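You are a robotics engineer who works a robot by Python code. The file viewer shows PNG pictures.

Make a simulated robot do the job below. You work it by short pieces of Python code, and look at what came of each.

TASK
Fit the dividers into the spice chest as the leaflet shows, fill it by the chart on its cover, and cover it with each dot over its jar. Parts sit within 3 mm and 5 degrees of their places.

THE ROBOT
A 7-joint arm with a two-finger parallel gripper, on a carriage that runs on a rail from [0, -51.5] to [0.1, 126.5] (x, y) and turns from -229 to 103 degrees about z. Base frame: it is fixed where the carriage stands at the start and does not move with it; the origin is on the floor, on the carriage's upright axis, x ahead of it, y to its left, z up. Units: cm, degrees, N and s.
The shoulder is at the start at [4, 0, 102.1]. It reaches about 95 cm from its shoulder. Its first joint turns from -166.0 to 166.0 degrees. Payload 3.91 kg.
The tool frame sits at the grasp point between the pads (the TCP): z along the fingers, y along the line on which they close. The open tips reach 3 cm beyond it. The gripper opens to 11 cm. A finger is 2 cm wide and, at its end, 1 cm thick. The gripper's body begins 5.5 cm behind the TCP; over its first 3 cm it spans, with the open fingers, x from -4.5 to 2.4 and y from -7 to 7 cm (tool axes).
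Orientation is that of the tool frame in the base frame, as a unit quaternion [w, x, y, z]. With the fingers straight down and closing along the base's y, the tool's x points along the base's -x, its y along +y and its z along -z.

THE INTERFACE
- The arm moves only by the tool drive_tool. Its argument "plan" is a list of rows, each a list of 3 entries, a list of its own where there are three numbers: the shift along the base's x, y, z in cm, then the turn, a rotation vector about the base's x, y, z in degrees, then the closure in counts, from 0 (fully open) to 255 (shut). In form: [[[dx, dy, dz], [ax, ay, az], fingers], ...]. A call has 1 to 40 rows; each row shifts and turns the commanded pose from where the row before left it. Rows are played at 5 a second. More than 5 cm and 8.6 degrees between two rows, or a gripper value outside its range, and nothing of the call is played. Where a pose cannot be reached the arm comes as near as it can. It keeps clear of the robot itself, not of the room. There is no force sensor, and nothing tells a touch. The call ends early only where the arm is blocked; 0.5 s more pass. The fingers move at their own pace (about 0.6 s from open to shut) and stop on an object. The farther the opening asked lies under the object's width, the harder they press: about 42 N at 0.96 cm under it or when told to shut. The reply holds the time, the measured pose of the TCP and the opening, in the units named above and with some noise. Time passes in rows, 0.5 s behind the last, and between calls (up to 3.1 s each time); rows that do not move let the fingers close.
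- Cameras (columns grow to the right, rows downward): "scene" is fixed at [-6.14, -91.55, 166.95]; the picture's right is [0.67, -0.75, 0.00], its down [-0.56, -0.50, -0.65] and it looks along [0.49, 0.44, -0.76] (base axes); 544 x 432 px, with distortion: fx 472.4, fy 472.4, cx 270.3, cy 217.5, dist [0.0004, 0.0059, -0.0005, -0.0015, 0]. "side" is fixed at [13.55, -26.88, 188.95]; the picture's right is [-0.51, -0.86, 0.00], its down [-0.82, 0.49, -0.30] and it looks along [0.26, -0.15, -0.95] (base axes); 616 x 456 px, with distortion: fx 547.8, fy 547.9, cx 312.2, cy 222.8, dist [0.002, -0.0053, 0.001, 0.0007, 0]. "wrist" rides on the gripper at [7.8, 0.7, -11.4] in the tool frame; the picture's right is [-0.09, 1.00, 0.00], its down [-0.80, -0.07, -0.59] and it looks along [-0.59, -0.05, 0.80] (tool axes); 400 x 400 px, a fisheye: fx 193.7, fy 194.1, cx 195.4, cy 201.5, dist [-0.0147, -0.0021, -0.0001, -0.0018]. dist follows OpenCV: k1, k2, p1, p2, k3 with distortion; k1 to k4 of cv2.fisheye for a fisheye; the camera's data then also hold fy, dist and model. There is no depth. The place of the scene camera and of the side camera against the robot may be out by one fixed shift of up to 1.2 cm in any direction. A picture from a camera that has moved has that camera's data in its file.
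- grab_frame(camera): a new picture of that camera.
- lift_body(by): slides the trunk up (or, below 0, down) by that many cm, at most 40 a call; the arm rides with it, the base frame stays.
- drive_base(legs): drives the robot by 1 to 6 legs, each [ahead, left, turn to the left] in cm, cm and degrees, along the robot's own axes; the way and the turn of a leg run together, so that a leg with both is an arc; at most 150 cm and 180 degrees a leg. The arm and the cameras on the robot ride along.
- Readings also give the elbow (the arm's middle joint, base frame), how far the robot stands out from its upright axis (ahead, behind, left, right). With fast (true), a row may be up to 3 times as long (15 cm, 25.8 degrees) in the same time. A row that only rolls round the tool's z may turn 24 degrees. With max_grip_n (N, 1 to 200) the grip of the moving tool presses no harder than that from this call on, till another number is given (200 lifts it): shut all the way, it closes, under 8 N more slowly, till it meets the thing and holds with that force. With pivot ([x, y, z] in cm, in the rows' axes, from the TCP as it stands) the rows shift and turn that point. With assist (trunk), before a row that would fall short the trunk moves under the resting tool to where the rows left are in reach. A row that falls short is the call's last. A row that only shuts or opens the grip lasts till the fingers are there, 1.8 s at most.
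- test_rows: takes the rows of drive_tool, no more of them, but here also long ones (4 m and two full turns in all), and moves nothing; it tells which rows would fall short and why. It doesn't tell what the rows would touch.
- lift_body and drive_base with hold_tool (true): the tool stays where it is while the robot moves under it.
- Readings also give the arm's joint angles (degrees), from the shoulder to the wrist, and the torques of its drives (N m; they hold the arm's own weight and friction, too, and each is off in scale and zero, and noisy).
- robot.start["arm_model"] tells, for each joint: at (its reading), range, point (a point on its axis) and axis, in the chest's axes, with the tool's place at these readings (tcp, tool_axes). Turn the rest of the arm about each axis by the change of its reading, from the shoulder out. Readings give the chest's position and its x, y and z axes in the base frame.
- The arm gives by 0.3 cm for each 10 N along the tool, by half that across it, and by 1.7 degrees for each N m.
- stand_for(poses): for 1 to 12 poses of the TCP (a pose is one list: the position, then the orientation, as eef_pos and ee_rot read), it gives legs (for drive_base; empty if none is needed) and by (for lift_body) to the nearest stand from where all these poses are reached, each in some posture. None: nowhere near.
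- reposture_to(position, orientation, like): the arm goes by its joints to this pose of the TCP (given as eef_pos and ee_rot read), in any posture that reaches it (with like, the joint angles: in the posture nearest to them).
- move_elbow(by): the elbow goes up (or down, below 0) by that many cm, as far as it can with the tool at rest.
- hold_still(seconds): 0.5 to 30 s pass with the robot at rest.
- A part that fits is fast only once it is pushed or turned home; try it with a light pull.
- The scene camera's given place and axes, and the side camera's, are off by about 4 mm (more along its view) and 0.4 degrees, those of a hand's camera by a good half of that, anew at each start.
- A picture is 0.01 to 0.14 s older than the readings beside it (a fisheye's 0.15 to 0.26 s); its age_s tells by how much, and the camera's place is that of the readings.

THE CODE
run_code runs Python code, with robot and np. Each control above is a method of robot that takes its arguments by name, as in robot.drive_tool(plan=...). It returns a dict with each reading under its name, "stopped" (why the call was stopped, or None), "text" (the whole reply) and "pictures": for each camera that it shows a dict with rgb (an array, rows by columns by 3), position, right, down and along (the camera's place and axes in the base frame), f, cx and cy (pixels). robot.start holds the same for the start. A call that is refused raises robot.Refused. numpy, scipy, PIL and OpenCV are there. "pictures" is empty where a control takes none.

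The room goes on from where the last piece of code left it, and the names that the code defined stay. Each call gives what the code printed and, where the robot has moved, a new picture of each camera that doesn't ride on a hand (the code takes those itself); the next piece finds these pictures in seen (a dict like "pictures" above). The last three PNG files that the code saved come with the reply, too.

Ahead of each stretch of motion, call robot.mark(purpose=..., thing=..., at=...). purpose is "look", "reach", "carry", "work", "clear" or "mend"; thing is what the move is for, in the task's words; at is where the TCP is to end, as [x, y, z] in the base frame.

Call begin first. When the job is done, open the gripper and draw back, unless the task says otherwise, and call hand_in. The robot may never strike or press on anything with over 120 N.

Request:
begin()

```text
The code runs in /workdir/runs/start0.
t: 0.0
eef_pos: [0.5, -42.48, 110.5]
ee_rot: [0.001, 0.0, 1.0, 0.0]
width: 11.0
joint angles: [63.8, 6.5, -33.5, 104.2, 3.8, 70.4, -98.4]
joint torques: [0.63, -10.18, -0.77, -8.37, -0.07, -0.06, -0.04]
elbow: [5.58, -7.56, 139.49]
trunk travel left (down, up): [-46.6, 12.4]
robot x, y, heading: [0.23, -0.25, -0.1]
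stands out: [20.9, 20.9, 147.5, 72.5]
chest position: [-0.01, -0.05, 102.06]
chest axes: [[1.0, 0.0, 0.0], [0.0, 1.0, 0.0], [0.0, 0.0, 1.0]]
at 0 s; pictures: scene, side
```

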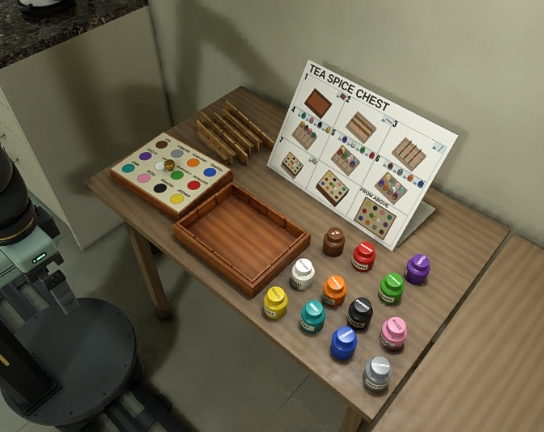

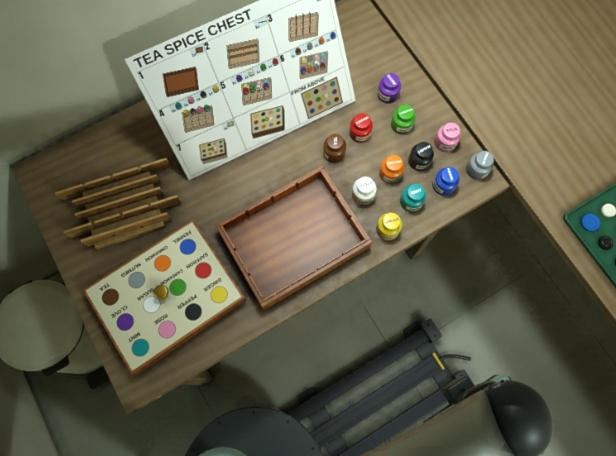

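```python
import cv2, numpy as np, json
from PIL import Image
print(robot.start.keys())
print(robot.start['arm_model'])
for k,v in robot.start['pictures'].items():
    print(k,{a:b for a,b in v.items() if a!='rgb'})
r=robot.grab_frame(camera='wrist')
print(r.keys()); print(r['text'])
w=r['pictures']['wrist']; print({a:b for a,b in w.items() if a!='rgb'})
Image.fromarray(w['rgb']).resize((800,800),Image.LANCZOS).save('w.png')
def avg(cam,n=12):
    ims=[]
    for i in range(n):
        p=robot.grab_frame(camera=cam)['pictures'][cam]
        ims.append(p['rgb'].astype(float))
    p=dict(p); p['rgb']=np.clip(np.mean(ims,0),0,255).astype(np.uint8)
    return p
S0=avg('side'); C0=avg('scene')
def crop(p,x0,y0,x1,y1,s,name):
    im=Image.fromarray(p['rgb'] if isinstance(p,dict) else p).crop((x0,y0,x1,y1)).resize((int((x1-x0)*s),int((y1-y0)*s)),Image.BICUBIC); im.save(name); return im
crop(S0,110,0,370,190,5,'a.png')
crop(C0,255,50,470,260,5,'b.png')
```

```text
dict_keys(['stopped', 'text', 't', 'eef_pos', 'ee_rot', 'width', 'joint angles', 'joint torques', 'elbow', 'trunk travel left (down, up)', 'robot x, y, heading', 'stands out', 'chest position', 'chest axes', 'pictures', 'arm_model'])
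{'at': [63.77, 6.48, -33.54, 104.22, 3.8, 70.41, -98.41], 'range': [[-164.0, 164.0], [-84.0, 118.0], [-147.0, 147.0], [2.0, 147.0], [-164.0, 164.0], [-115.0, 115.0], [-172.0, 172.0]], 'point': [[4.0, 0.0, -16.0], [4.0, 0.0, 0.0], [4.57, -1.15, 11.33], [5.41, -7.58, 37.4], [3.88, -19.6, 37.09], [0.51, -42.42, 28.88], [0.51, -42.42, 21.88]], 'axis': [[0.0, 0.0, -1.0], [0.897, 0.442, 0.0], [0.0499, -0.1013, 0.9936], [0.9903, -0.124, -0.0624], [-0.1379, -0.932, -0.3353], [0.9892, -0.1463, 0.0], [0.0, 0.0, -1.0]], 'slides': [False, False, False, False, False, False, False], 'tcp': [0.51, -42.42, 8.38], 'tool_axes': [[-1.0, 0.0001, 0.0], [0.0001, 1.0, 0.0], [0.0, 0.0, -1.0]]}
scene {'position': array([ -6.14, -91.55, 166.95]), 'right': array([ 0.6668, -0.7452,  0.    ]), 'down': array([-0.5641, -0.5047, -0.6535]), 'along': array([ 0.487 ,  0.4358, -0.7569]), 'f': 472.4, 'cx': 270.3, 'cy': 217.5, 'fy': 472.4, 'dist': array([ 0.0004,  0.0059, -0.0005, -0.0015,  0.    ]), 'model': 'radial', 'age_s': 0.091}
wrist {'position': array([ -7.23, -41.72, 121.99]), 'right': array([0.0887, 0.996 , 0.0015]), 'down': array([ 0.8013, -0.0722,  0.594 ]), 'along': array([ 0.5918, -0.0515, -0.8045]), 'f': 193.7, 'cx': 195.4, 'cy': 201.5, 'fy': 194.1, 'dist': array([-0.0147, -0.0021, -0.0001, -0.0018]), 'model': 'fisheye', 'age_s': 0.228}
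side {'position': array([ 13.55, -26.88, 188.95]), 'right': array([-0.5148, -0.8573,  0.    ]), 'down': array([-0.8183,  0.4913, -0.2983]), 'along': array([ 0.2558, -0.1536, -0.9545]), 'f': 547.8, 'cx': 312.2, 'cy': 222.8, 'fy': 547.9, 'dist': array([ 0.002 , -0.0053,  0.001 ,  0.0007,  0.    ]), 'model': 'radial', 'age_s': 0.103}
dict_keys(['stopped', 'text', 'taken', 'pictures'])
taken
{'position': array([ -7.23, -41.72, 121.99]), 'right': array([0.0887, 0.996 , 0.0015]), 'down': array([ 0.8013, -0.0722,  0.594 ]), 'along': array([ 0.5918, -0.0515, -0.8045]), 'f': 193.7, 'cx': 195.4, 'cy': 201.5, 'fy': 194.1, 'dist': array([-0.0147, -0.0021, -0.0001, -0.0018]), 'model': 'fisheye', 'age_s': 0.228}
at 0 s; pictures: w.png, a.png, b.png
```

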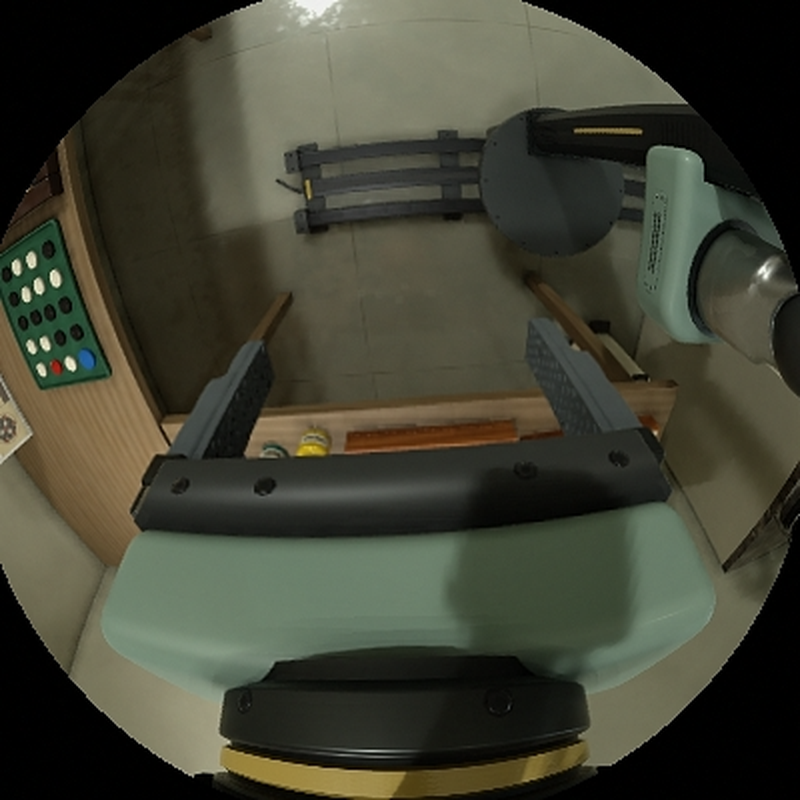

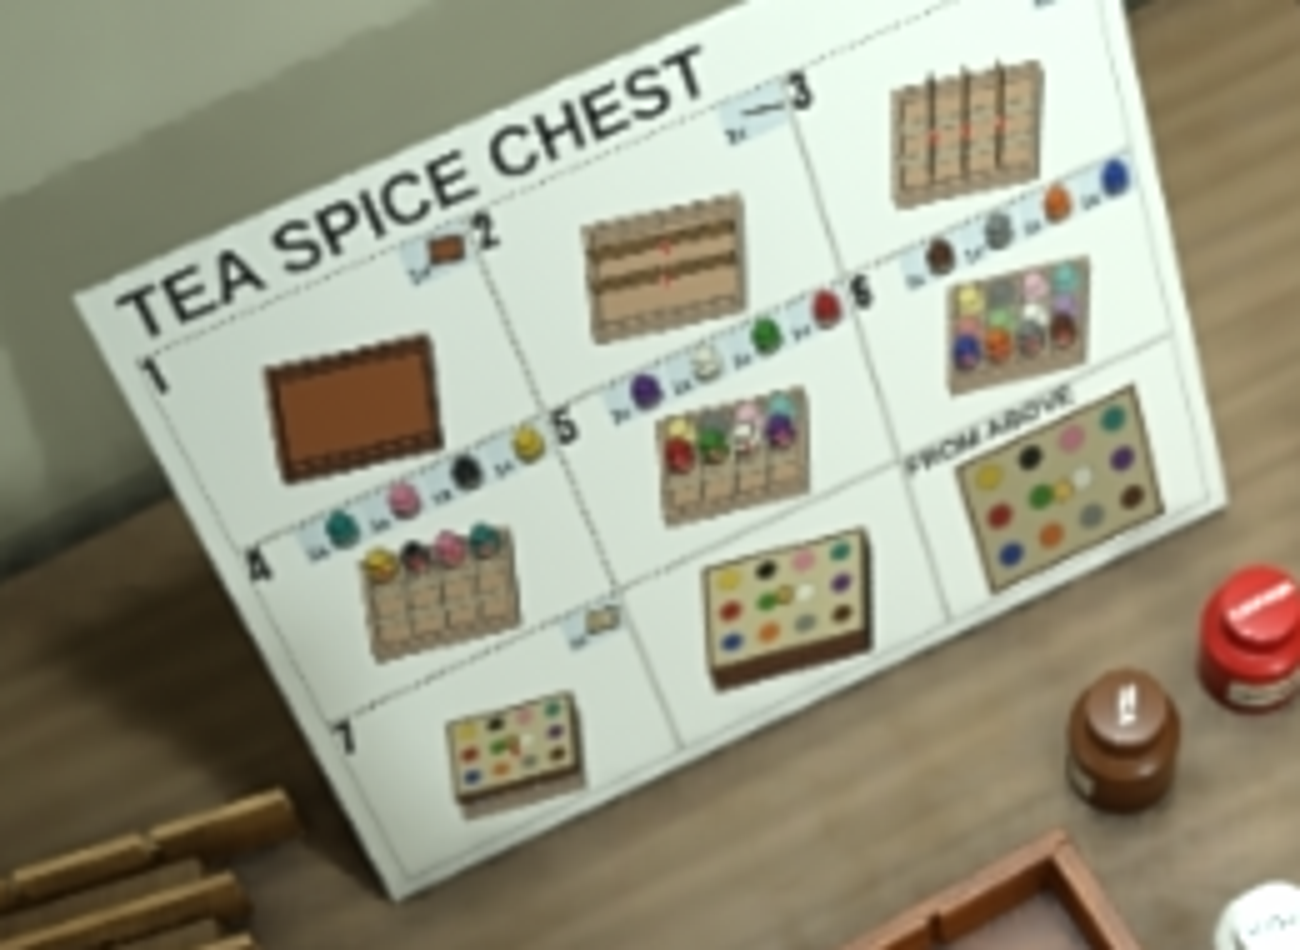

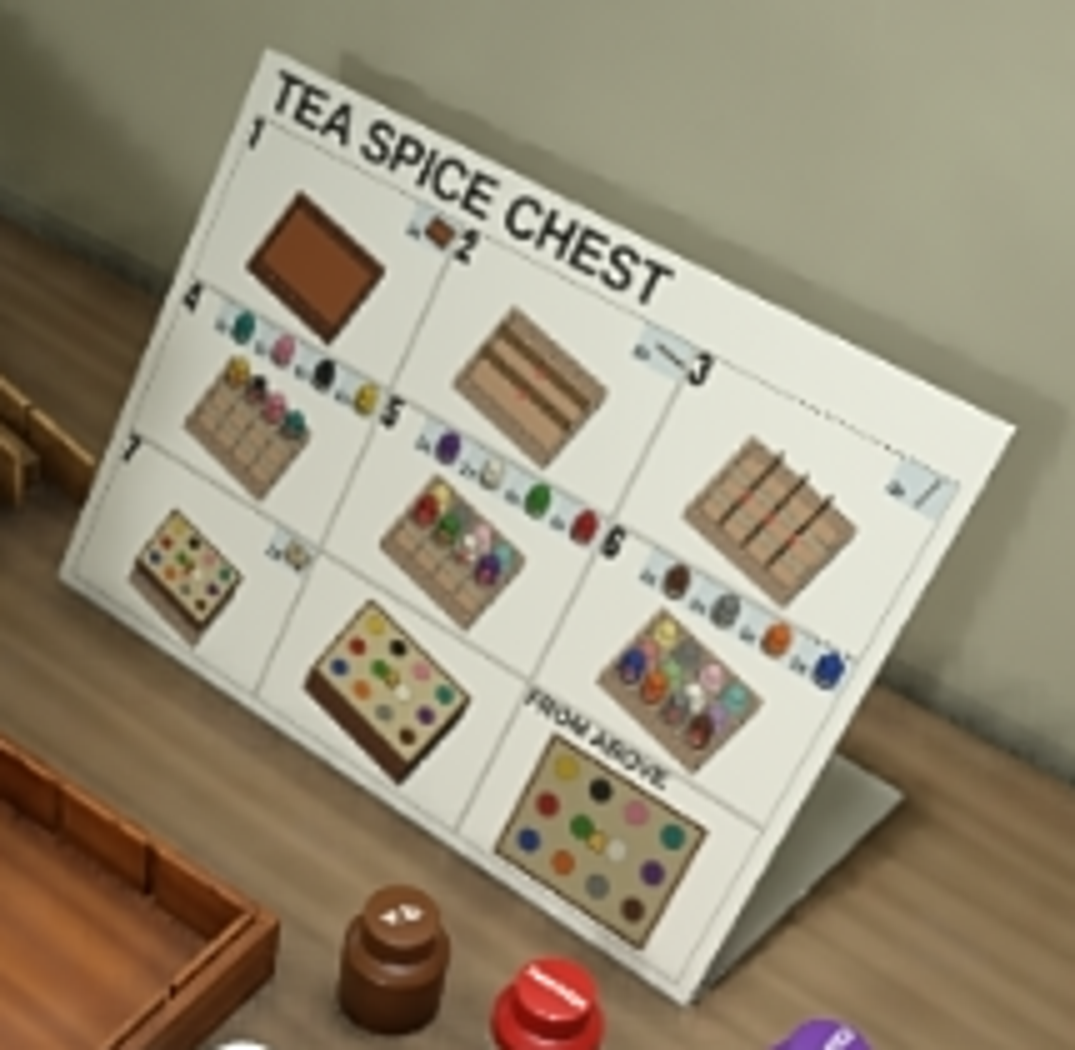

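```python
S0=avg('side',30); C0=avg('scene',30)
crop(S0,40,140,200,270,8,'a.png')
crop(C0,180,85,290,185,10,'b.png')
crop(S0,205,155,385,320,7,'c.png')
```

```text
at 0 s; pictures: a.png, b.png, c.png
```

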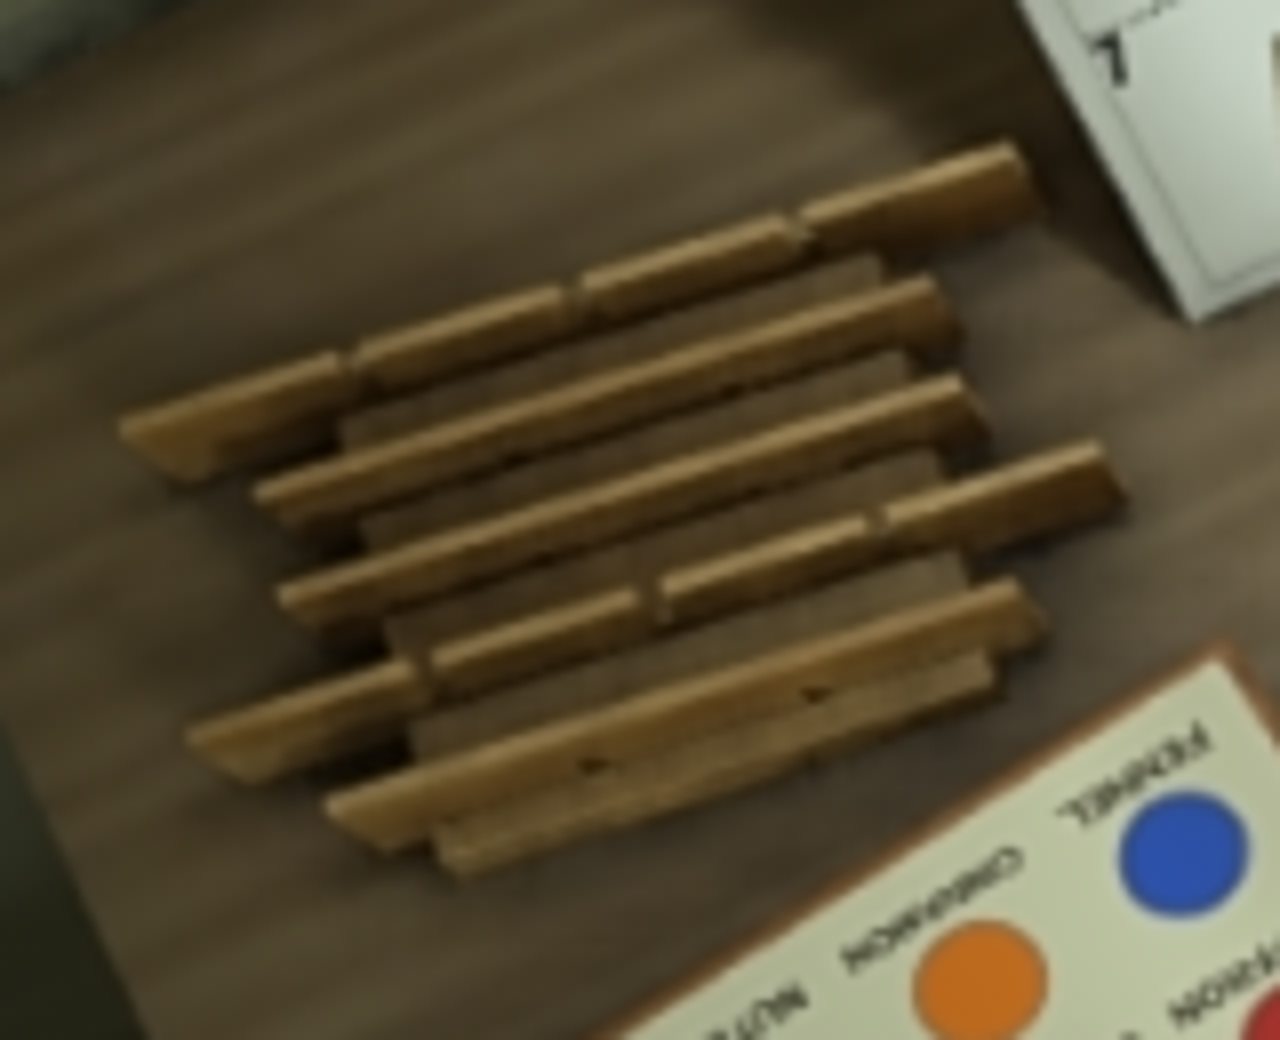

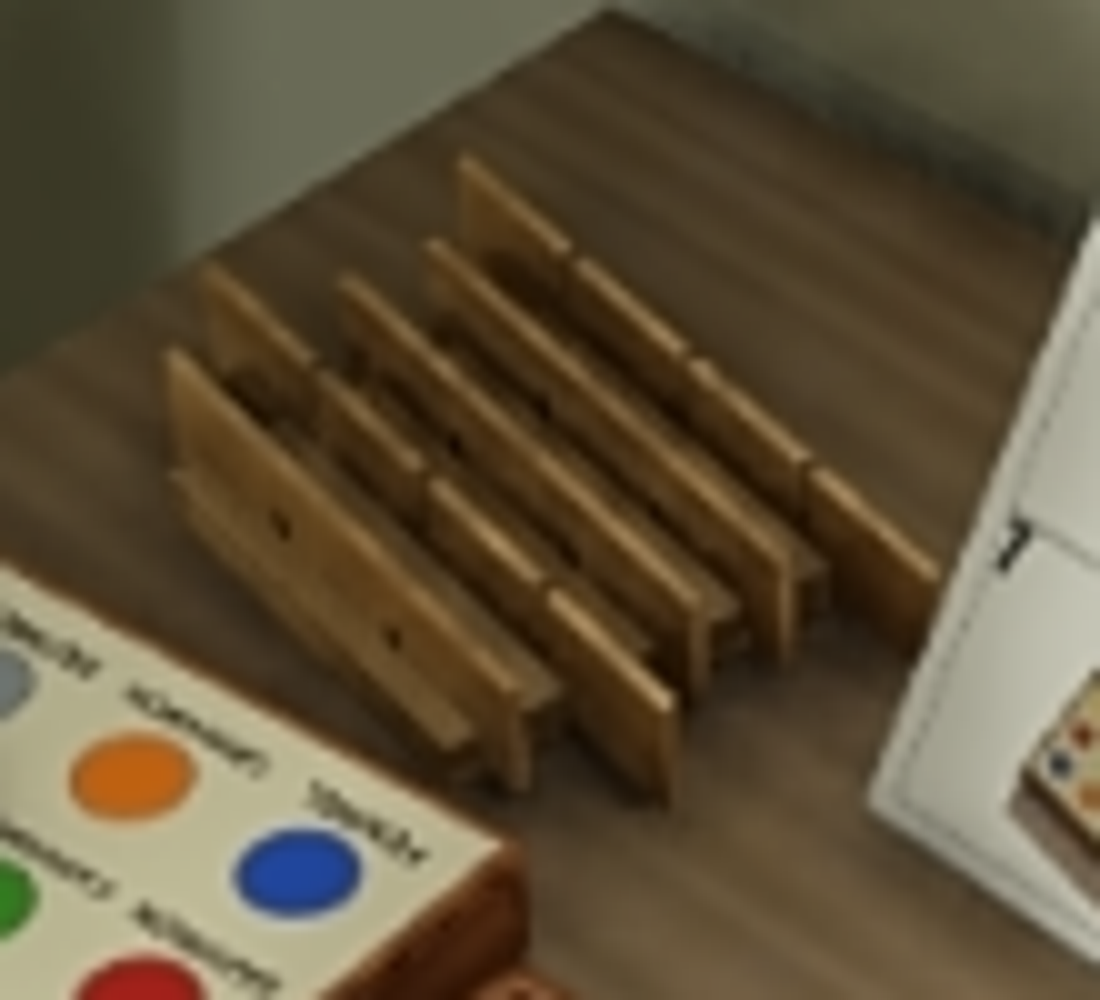

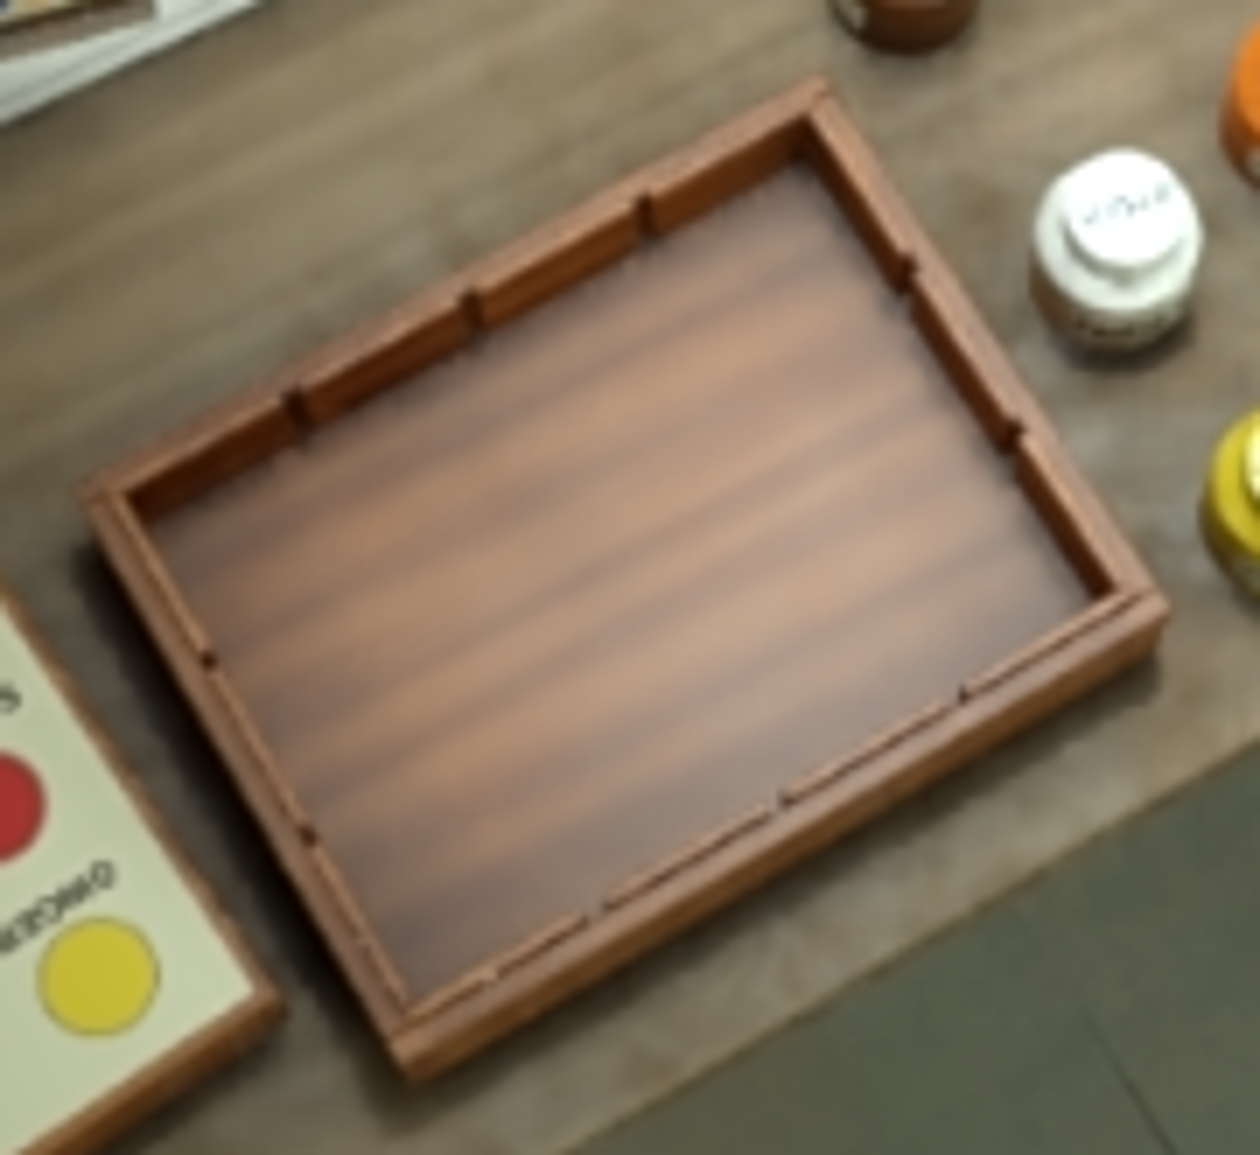

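```python
crop(S0,70,210,260,390,6,'a.png')
crop(C0,100,120,320,305,6,'b.png')
crop(S0,310,60,510,250,6,'c.png')
```

```text
at 0 s; pictures: a.png, b.png, c.png
```

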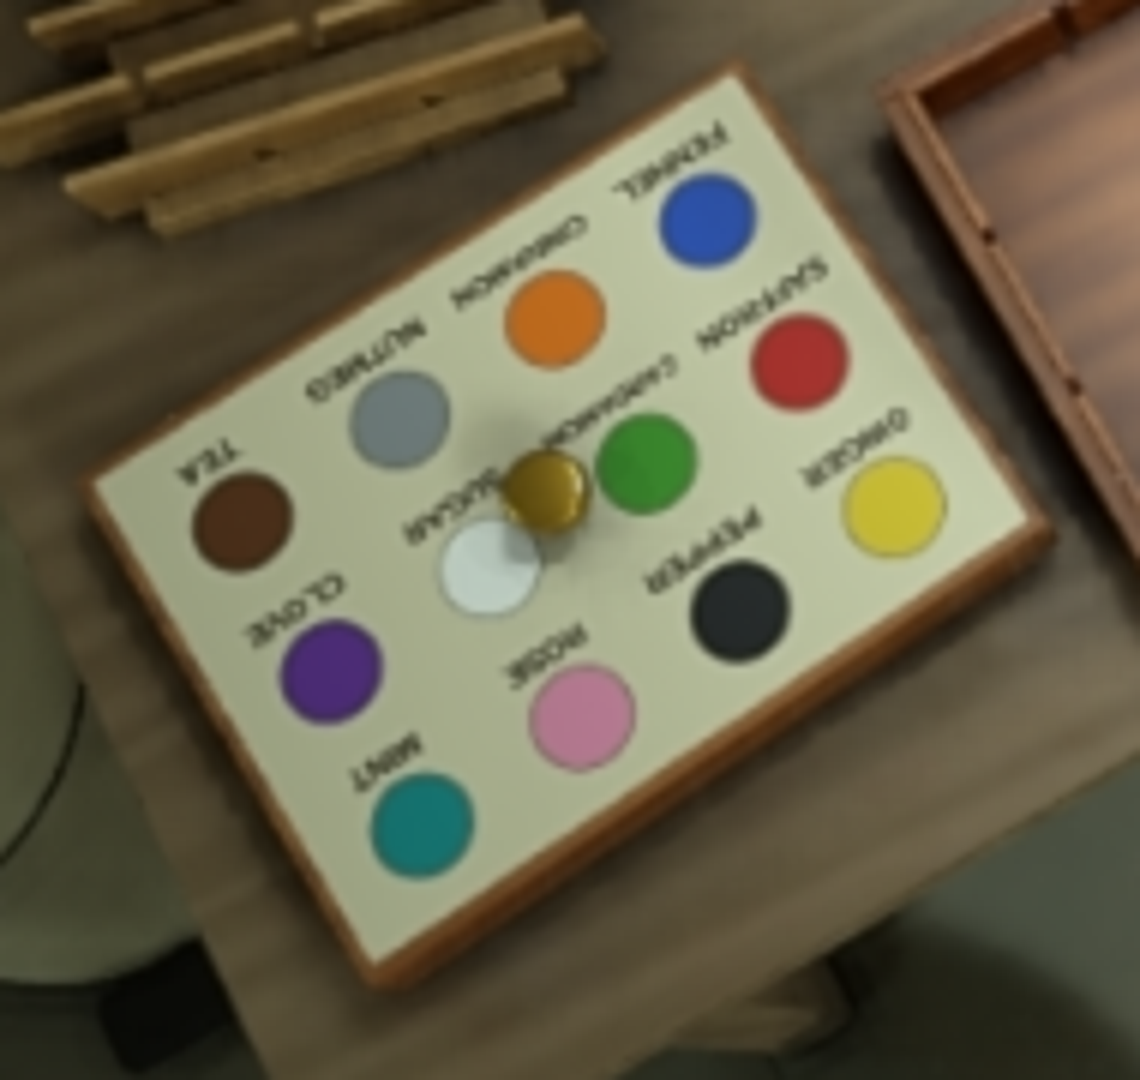

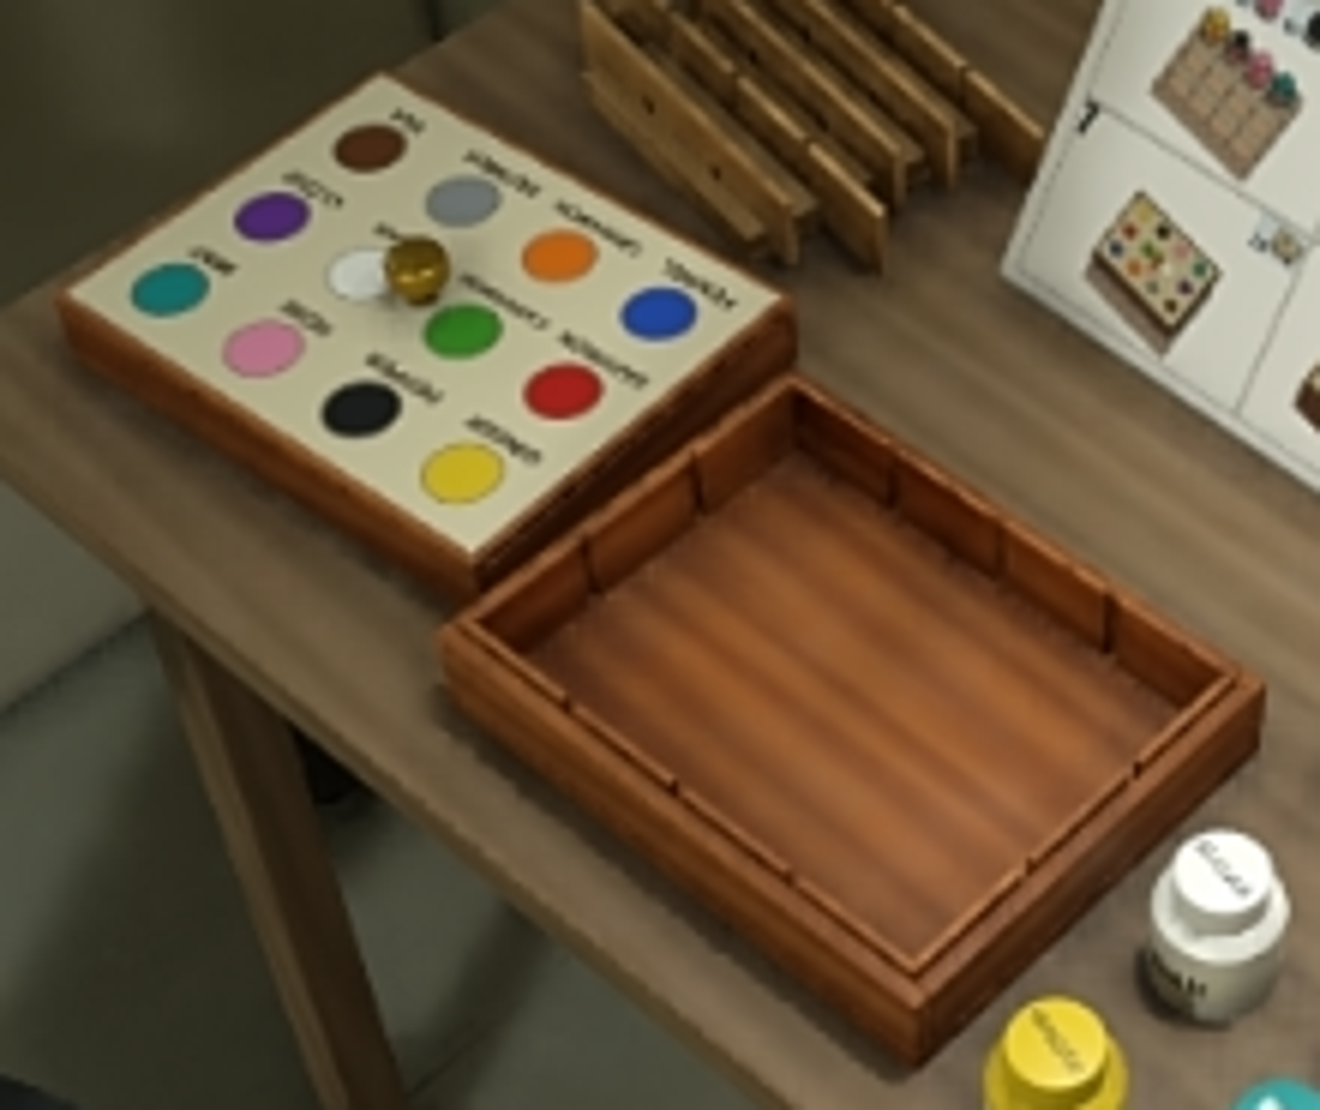

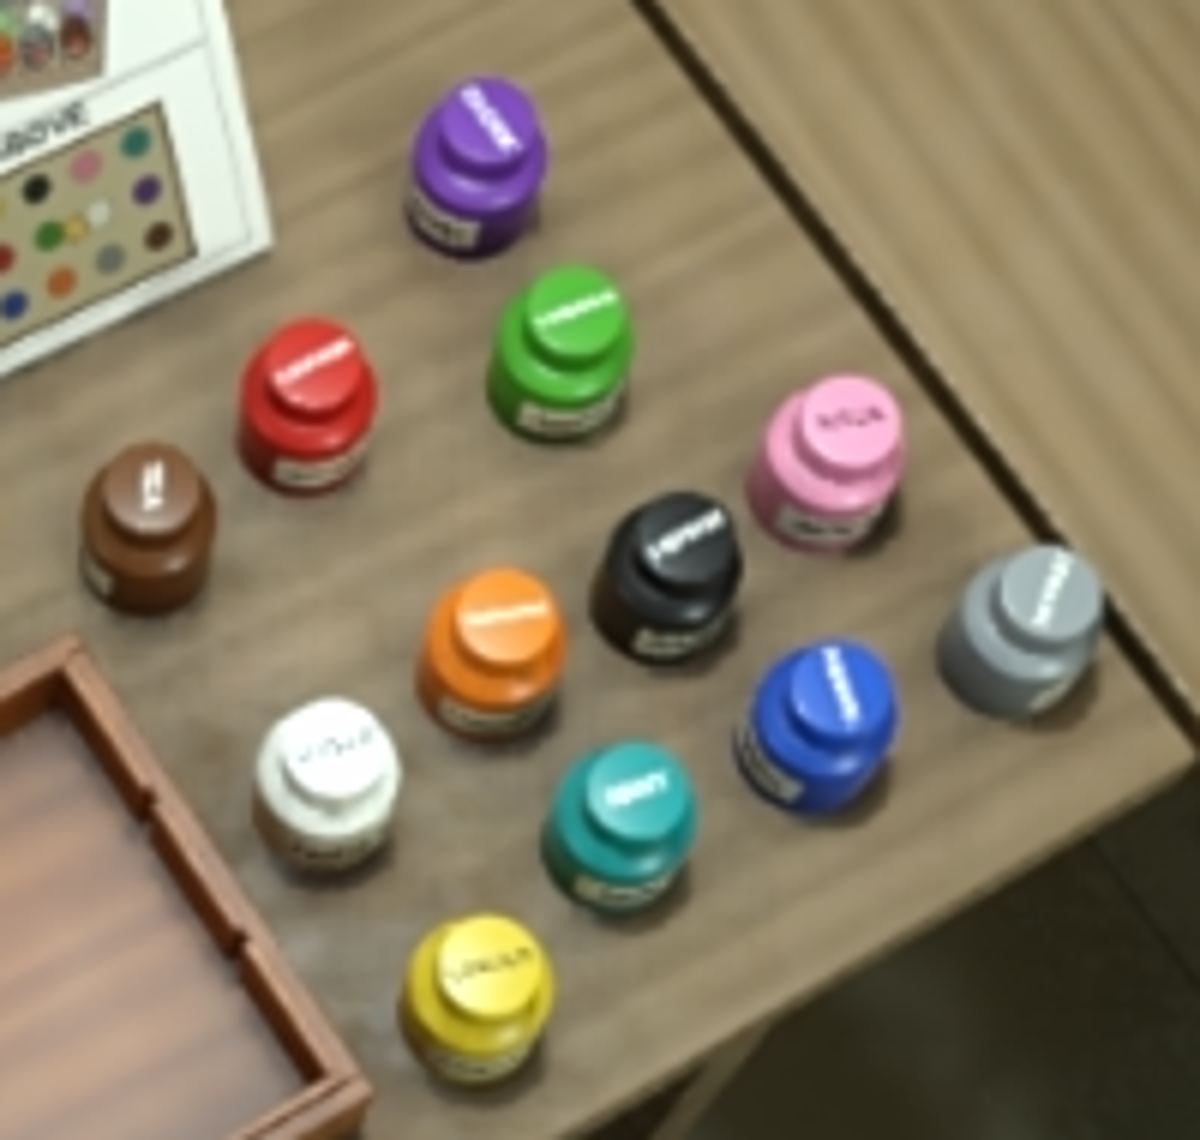

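```python
from scipy.spatial.transform import Rotation as Rot
from scipy.optimize import least_squares
np.set_printoptions(precision=2,suppress=True,linewidth=160)
def camR(p):
    R=np.array([p['right'],p['down'],p['along']],float)
    u,s,vt=np.linalg.svd(R); return u@vt
def proj(p,X):
    X=np.atleast_2d(np.array(X,float)); Y=(X-p['position'])@camR(p).T
    d=p['dist']
    if p['model']=='fisheye':
        r=np.hypot(Y[:,0],Y[:,1]); th=np.arctan2(r,Y[:,2])
        td=th*(1+d[0]*th**2+d[1]*th**4+d[2]*th**6+d[3]*th**8)
        x=Y[:,0]/np.maximum(r,1e-9)*td; y=Y[:,1]/np.maximum(r,1e-9)*td
    else:
        a=Y[:,0]/Y[:,2]; b=Y[:,1]/Y[:,2]; r2=a*a+b*b
        k=1+d[0]*r2+d[1]*r2**2+d[4]*r2**3
        x=a*k+2*d[2]*a*b+d[3]*(r2+2*a*a); y=b*k+d[2]*(r2+2*b*b)+2*d[3]*a*b
    return np.stack([p['f']*x+p['cx'],p['fy']*y+p['cy']],1)
def ray(p,uv):
    uv=np.atleast_2d(np.array(uv,float)); x=(uv[:,0]-p['cx'])/p['f']; y=(uv[:,1]-p['cy'])/p['fy']; d=p['dist']
    if p['model']=='fisheye':
        td=np.hypot(x,y); th=td.copy()
        for i in range(20): th=td/(1+d[0]*th**2+d[1]*th**4+d[2]*th**6+d[3]*th**8)
        s=np.sin(th)/np.maximum(td,1e-9); v=np.stack([x*s,y*s,np.cos(th)],1)
    else:
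        a,b=x.copy(),y.copy()
        for i in range(10):
            r2=a*a+b*b; k=1+d[0]*r2+d[1]*r2**2
            a=(x-(2*d[2]*a*b+d[3]*(r2+2*a*a)))/k; b=(y-(d[2]*(r2+2*b*b)+2*d[3]*a*b))/k
        v=np.stack([a,b,np.ones_like(a)],1); v/=np.linalg.norm(v,axis=1)[:,None]
    return v@camR(p)
def onz(p,uv,z):
    v=ray(p,uv); t=(z-p['position'][2])/v[:,2]; return p['position']+v*t[:,None]
def tri(obs):
    A=np.zeros((3,3)); b=np.zeros(3)
    for p,uv in obs:
        v=ray(p,uv)[0]; M=np.eye(3)-np.outer(v,v); A+=M; b+=M@p['position']
    X=np.linalg.solve(A,b)
    return X,[ (proj(p,X)[0]-np.array(uv)) for p,uv in obs]
def cp(x,y,x0,y0,s): return np.array([x0+(x+0.5)/s-0.5,y0+(y+0.5)/s-0.5])
dotsS=dict(brown=(243,521),grey=(400,419),orange=(555,318),blue=(708,220),purple=(331,671),white=(490,566),green=(646,463),red=(800,361),teal=(422,825),pink=(582,717),black=(740,610),yellow=(894,506))
dotsC=dict(brown=(369,148),grey=(463,201),orange=(559,256),blue=(659,313),purple=(272,216),white=(366,273),green=(463,331),red=(564,391),teal=(170,289),pink=(264,348),black=(361,409),yellow=(462,473))
for k in dotsS:
    X,e=tri([(S0,cp(*dotsS[k],70,210,6)),(C0,cp(*dotsC[k],100,120,6))]); print(k,X,e)
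pts={'chest far-left':((78,497),(790,370)),'chest far-right':((820,73),(1266,686)),'chest near-right':((1170,605),(918,1010)),'chest near-left':((392,1048),(438,636))}
for k,(a,b) in pts.items():
    X,e=tri([(S0,cp(*a,205,155,7)),(C0,cp(*b,100,120,6))]); print(k,X,e)
pts={'L1 left':((122,430),(465,158)),'S1 left':((255,492),(432,243)),'S1 right':((932,282),(787,560)),'S2 left':((279,596),(345,279)),'S2 r':((959,381),(698,610)),'L2 l':((188,738),(210,268)),'L2 r':((1100,447),(668,702)),'S3 l':((327,805),(172,350)),'S3 r':((1015,586),(516,690))}
for k,(a,b) in pts.items():
    X,e=tri([(S0,cp(*a,40,140,8)),(C0,cp(*b,180,85,10))]); print(k,X,e)
crop(C0,250,215,440,400,6,'a.png')
```

```text
brown [49.39 -1.95 81.25] [array([0.43, 2.75]), array([ 1.76, -0.94])]
grey [49.89 -7.84 81.14] [array([0.39, 2.5 ]), array([ 1.63, -0.9 ])]
orange [ 50.34 -13.79  81.12] [array([0.38, 2.46]), array([ 1.63, -0.93])]
blue [ 50.76 -19.75  81.11] [array([0.35, 2.28]), array([ 1.55, -0.9 ])]
purple [43.45 -2.34 81.24] [array([0.43, 2.75]), array([ 1.8 , -0.91])]
white [43.93 -8.25 81.08] [array([0.42, 2.62]), array([ 1.75, -0.92])]
green [ 44.39 -14.18  81.01] [array([0.41, 2.49]), array([ 1.7 , -0.92])]
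red [ 44.84 -20.16  81.  ] [array([0.39, 2.39]), array([ 1.67, -0.93])]
teal [37.51 -2.73 81.15] [array([0.46, 2.86]), array([ 1.93, -0.91])]
pink [37.98 -8.65 81.05] [array([0.46, 2.73]), array([ 1.88, -0.93])]
black [ 38.41 -14.62  81.04] [array([0.47, 2.73]), array([ 1.91, -0.99])]
yellow [ 38.87 -20.54  80.94] [array([0.47, 2.68]), array([ 1.92, -1.02])]
chest far-left [ 51.7  -26.76  81.47] [array([0.24, 1.65]), array([ 1.15, -0.69])]
chest far-right [ 52.16 -52.48  80.9 ] [array([0.2 , 1.86]), array([ 1.43, -0.91])]
chest near-right [ 32.45 -52.51  80.84] [array([0.42, 2.35]), array([ 1.97, -1.17])]
chest near-left [ 32.6  -26.62  80.95] [array([0.71, 3.63]), array([ 2.73, -1.45])]
L1 left [75.06 -1.31 81.82] [array([0.27, 1.72]), array([ 0.99, -0.66])]
S1 left [71.59 -3.55 81.77] [array([0.35, 2.27]), array([ 1.34, -0.87])]
S1 right [ 67.94 -21.21  81.72] [array([0.25, 1.84]), array([ 1.17, -0.78])]
S2 left [68.62 -2.95 81.81] [array([0.36, 2.32]), array([ 1.38, -0.88])]
S2 r [ 65.15 -20.54  81.36] [array([0.32, 2.25]), array([ 1.44, -0.94])]
L2 l [66.44  0.61 81.61] [array([0.33, 2.13]), array([ 1.27, -0.78])]
L2 r [ 61.43 -22.91  81.82] [array([0.28, 2.03]), array([ 1.33, -0.85])]
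S3 l [62.82 -1.78 81.91] [array([0.34, 2.24]), array([ 1.35, -0.82])]
S3 r [ 59.26 -19.3   81.55] [array([0.3 , 2.08]), array([ 1.36, -0.84])]
at 0 s; pictures: a.png
```

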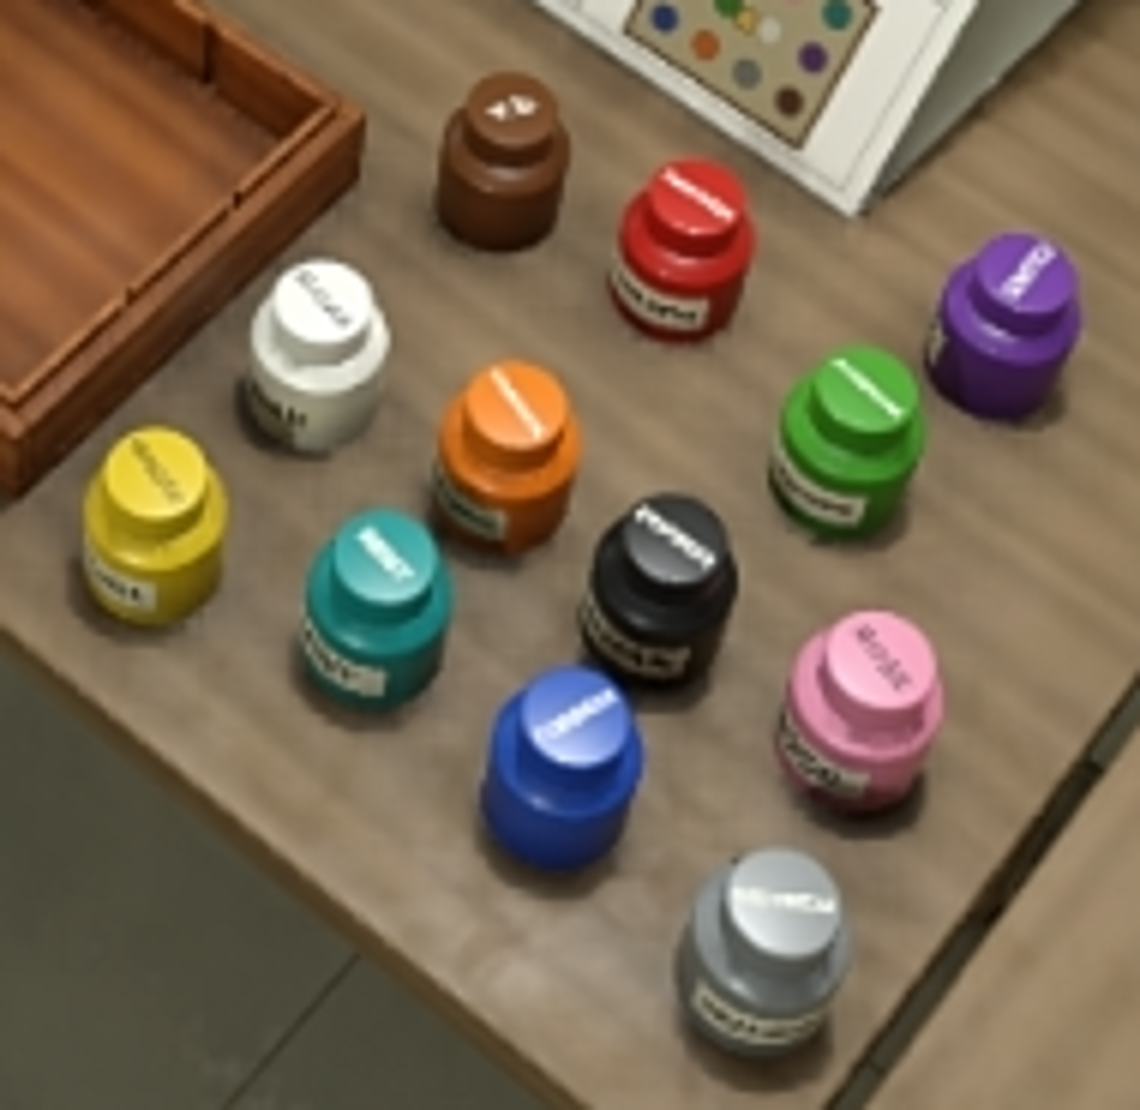

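```python
jS=dict(brown=(152,486),red=(314,362),purple=(489,121),green=(577,309),pink=(852,420),black=(687,537),orange=(506,615),white=(342,749),grey=(1052,595),blue=(842,687),teal=(640,790),yellow=(491,964))
jC=dict(brown=(511,106),red=(698,195),purple=(1027,272),green=(868,388),pink=(881,659),black=(675,539),orange=(519,404),white=(323,299),grey=(785,900),blue=(579,715),teal=(385,553),yellow=(156,472))
J0={}
for k in jS:
    X,e=tri([(S0,cp(*jS[k],310,60,6)),(C0,cp(*jC[k],250,215,6))]); print(k,X,e); J0[k]=X
for k,(a,b) in {'leaf bl':(cp(398,900,110,0,5),cp(60,578,255,50,5)),'leaf br':(cp(1226,507,110,0,5),cp(688,1003,255,50,5)),'leaf tl':(cp(74,294,110,0,5),cp(268,48,255,50,5)),
  'knob':(cp(546,491,70,210,6),cp(417,268,100,120,6)),'tab nl':((128,412),(85,183)),'tab fl':((10,162),(241,86)),'tab nr':((509,187),(372,423)),
  'chest bottom nr':(cp(1155,658,205,155,7),cp(918,1068,100,120,6)),'chest inner far right floor':(cp(803,158,205,155,7),cp(1210,730,100,120,6)),
  'L2 r bottom':(cp(1128,497,40,140,8),cp(668,805,180,85,10)),'S3 r bottom':(cp(1047,630,40,140,8),cp(520,790,180,85,10)),
  'cover nr top':(cp(1045,522,70,210,6),cp(474,562,100,120,6)),'cover nl top':(cp(372,975,70,210,6),cp(58,296,100,120,6)),'cover fl top':(cp(82,483,70,210,6),cp(383,68,100,120,6)),'cover fr top':(cp(738,60,70,210,6),cp(795,298,100,120,6))}.items():
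    X,e=tri([(S0,a),(C0,b)]); print(k,X,e)
crop(S0,0,0,616,456,2,'a.png');crop(C0,0,0,544,432,2,'b.png')
```

```text
brown [ 54.76 -57.28  83.07] [array([0.15, 1.8 ]), array([ 1.39, -0.9 ])]
red [ 56.09 -64.94  82.82] [array([0.09, 1.51]), array([ 1.21, -0.78])]
purple [ 61.22 -75.85  82.68] [array([0.01, 1.26]), array([ 1.07, -0.68])]
green [ 53.04 -74.26  82.73] [array([0.06, 1.5 ]), array([ 1.28, -0.81])]
pink [ 44.33 -80.27  82.57] [array([0.08, 1.56]), array([ 1.44, -0.88])]
black [ 43.56 -72.62  82.57] [array([0.13, 1.65]), array([ 1.45, -0.91])]
orange [ 44.32 -65.44  82.68] [array([0.16, 1.64]), array([ 1.39, -0.87])]
white [ 42.9  -57.66  83.2 ] [array([0.2 , 1.63]), array([ 1.33, -0.83])]
grey [ 35.22 -82.45  82.45] [array([0.12, 1.3 ]), array([ 1.26, -0.77])]
blue [ 36.07 -74.02  82.56] [array([0.18, 1.64]), array([ 1.5 , -0.93])]
teal [ 36.42 -65.7   82.89] [array([0.23, 1.77]), array([ 1.55, -0.95])]
yellow [ 33.75 -57.84  82.84] [array([0.35, 2.15]), array([ 1.84, -1.11])]
leaf bl [ 65.28 -26.71  77.67] [array([0.23, 1.75]), array([ 1.16, -0.76])]
leaf br [ 63.47 -68.27  77.14] [array([0.03, 0.69]), array([ 0.56, -0.36])]
leaf tl [ 80.07 -27.44 103.71] [array([0.21, 1.75]), array([ 0.97, -0.8 ])]
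knob [ 44.74 -11.15  82.63] [array([0.44, 2.7 ]), array([ 1.82, -0.97])]
tab nl [28.5   5.61 76.64] [array([0.55, 3.43]), array([ 2.34, -0.97])]
tab fl [88.94  5.47 77.38] [array([0.81, 4.3 ]), array([ 2.33, -1.71])]
tab nr [ 28.33 -86.82  74.95] [array([0.28, 1.95]), array([ 1.98, -1.25])]
chest bottom nr [ 32.23 -52.29  76.72] [array([0.23, 1.26]), array([ 1.06, -0.62])]
chest inner far right floor [ 50.78 -51.1   78.37] [array([0.29, 2.43]), array([ 1.88, -1.19])]
L2 r bottom [ 61.44 -22.76  77.99] [array([0.31, 2.2 ]), array([ 1.46, -0.92])]
S3 r bottom [ 59.24 -19.21  77.88] [array([0.33, 2.24]), array([ 1.48, -0.91])]
cover nr top [ 35.92 -24.59  80.85] [array([0.42, 2.34]), array([ 1.72, -0.92])]
cover nl top [34.09  0.69 80.99] [array([0.53, 3.25]), array([ 2.19, -0.98])]
cover fl top [53.4   2.04 81.29] [array([0.31, 2.09]), array([ 1.3, -0.7])]
cover fr top [ 55.52 -23.25  80.81] [array([0.26, 1.81]), array([ 1.22, -0.74])]
at 0 s; pictures: a.png, b.png
```

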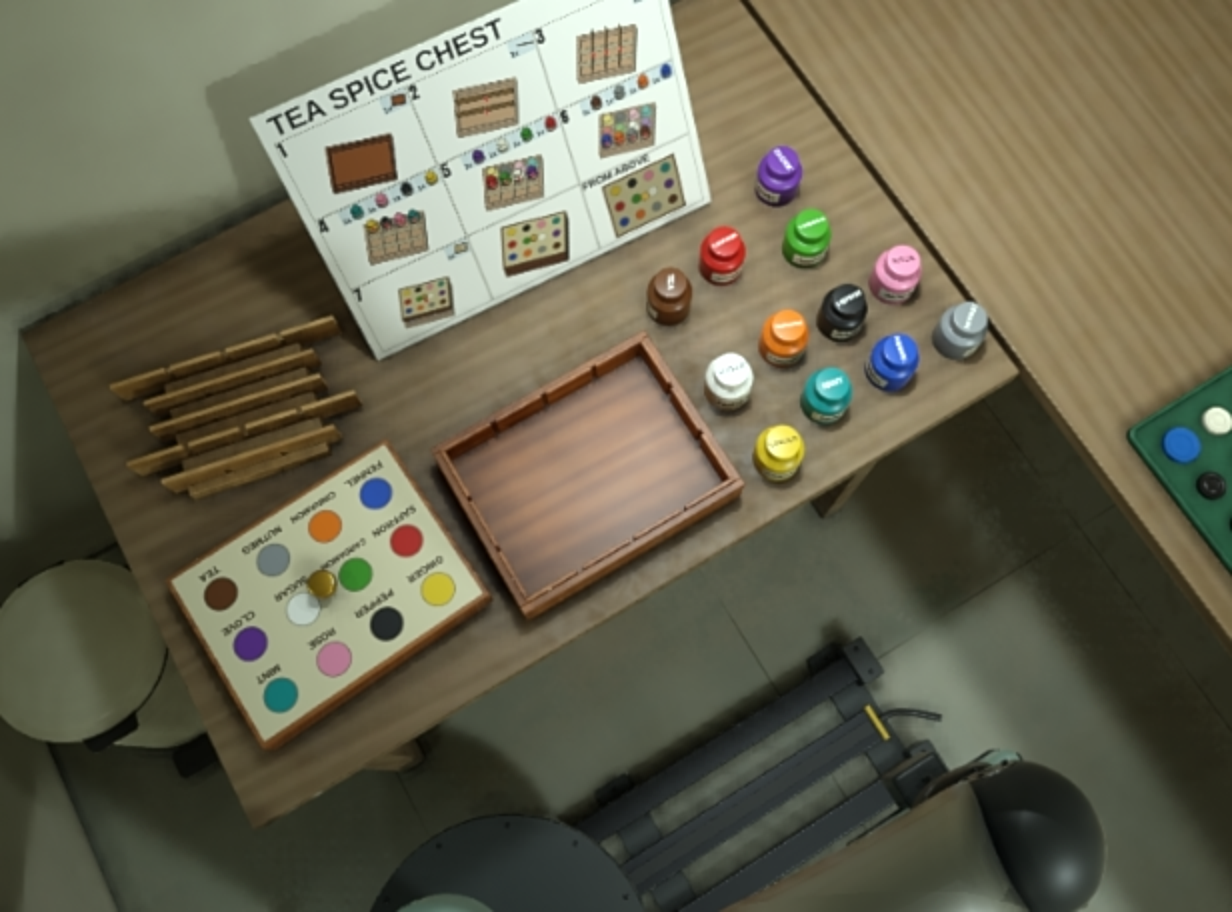

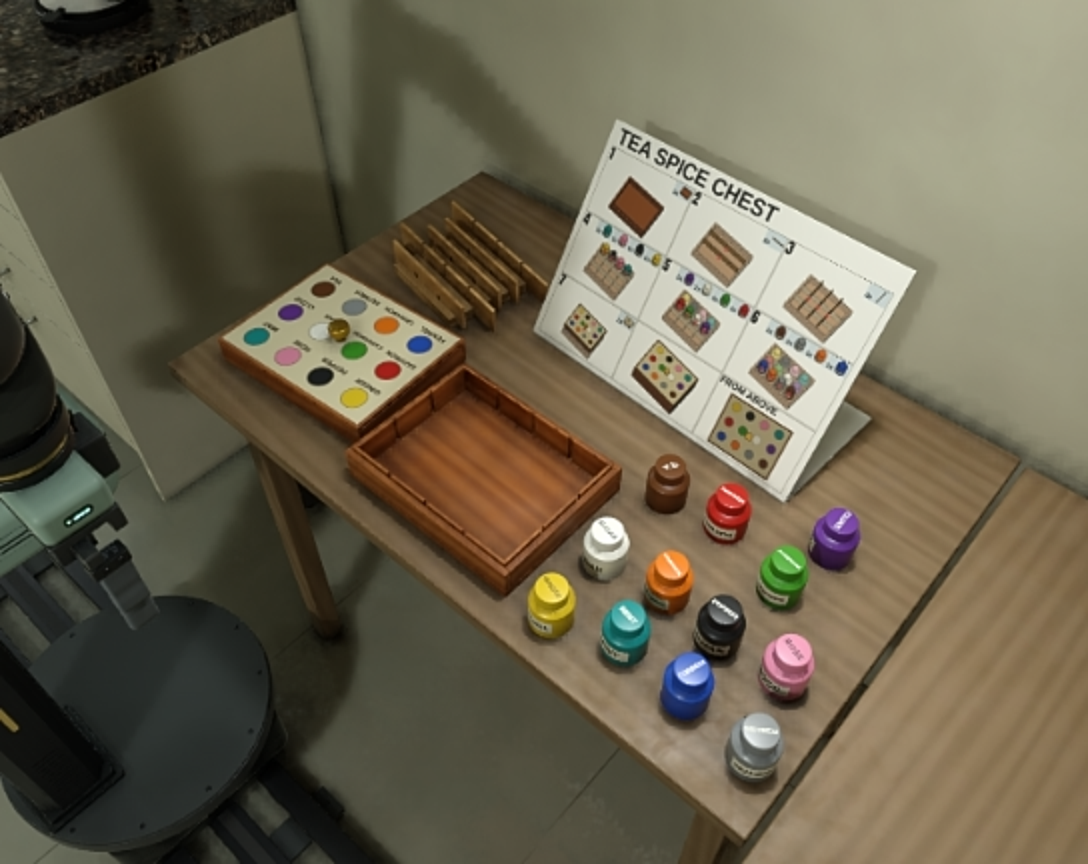

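```python
R0=np.diag([-1.,1,-1])
def Rpsi(psi): return Rot.from_euler('z',psi,degrees=True).as_matrix()@R0
def quat(R):
    q=Rot.from_matrix(R).as_quat(); return [float(q[3]),float(q[0]),float(q[1]),float(q[2])]
def Rq(q): return Rot.from_quat([q[1],q[2],q[3],q[0]]).as_matrix()
def pose(p,psi): return [float(a) for a in p]+quat(Rpsi(psi))
P=[pose([72.6,-13.1,82],78),pose([72.6,-13.1,92],78),pose([61.2,-75.9,84],0),pose([61.2,-75.9,93],0),pose([35.2,-82.5,84],0),pose([36,-40,84],0),pose([44.7,-11,85],90),pose([42,-40,88],-90)]
r=robot.stand_for(poses=P); print(r['text'])
AM=robot.start['arm_model']
def fk(q,chest=np.array([0,0,102.06])):
    T=np.eye(4); pts=[]
    for i in range(7):
        a=np.array(AM['axis'][i]); a=a/np.linalg.norm(a); p=np.array(AM['point'][i])
        pts.append((T@np.r_[p,1])[:3]+chest)
        R=Rot.from_rotvec(a*np.radians(q[i]-AM['at'][i])).as_matrix(); M=np.eye(4); M[:3,:3]=R; M[:3,3]=p-R@p; T=T@M
    return (T@np.r_[AM['tcp'],1])[:3]+chest, T[:3,:3]@np.array(AM['tool_axes']).T, np.array(pts)
print(fk([0]*7))
for y in (-28,-31,-33,-35,-38):
    print(y,[round(float(np.linalg.norm(np.array(p[:3])+[0,0,20.5]-[4,y,102.1])),1) for p in P])
crop(C0,0,140,130,330,6,'a.png')
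```

```text
legs: None
by: None
(array([  4.01,   0.01, 196.56]), array([[ 1., -0.,  0.],
       [ 0.,  1., -0.],
       [-0.,  0.,  1.]]), array([[  4.  ,   0.  ,  86.06],
       [  4.  ,   0.  , 102.06],
       [  4.  ,   0.  , 113.46],
       [  7.78,   0.01, 140.06],
       [  4.01,   0.  , 151.58],
       [  4.01,   0.01, 176.06],
       [  4.01,   0.01, 183.06]]))
-28 [70.2, 71.0, 74.6, 75.5, 62.8, 34.3, 44.2, 40.4]
-31 [70.9, 71.7, 72.8, 73.6, 60.3, 33.3, 45.5, 39.6]
-33 [71.4, 72.2, 71.5, 72.4, 58.6, 32.8, 46.4, 39.2]
-35 [72.0, 72.8, 70.4, 71.2, 56.9, 32.5, 47.4, 38.9]
-38 [73.0, 73.7, 68.7, 69.6, 54.4, 32.2, 49.0, 38.6]
at 0 s; pictures: scene, side, a.png
```

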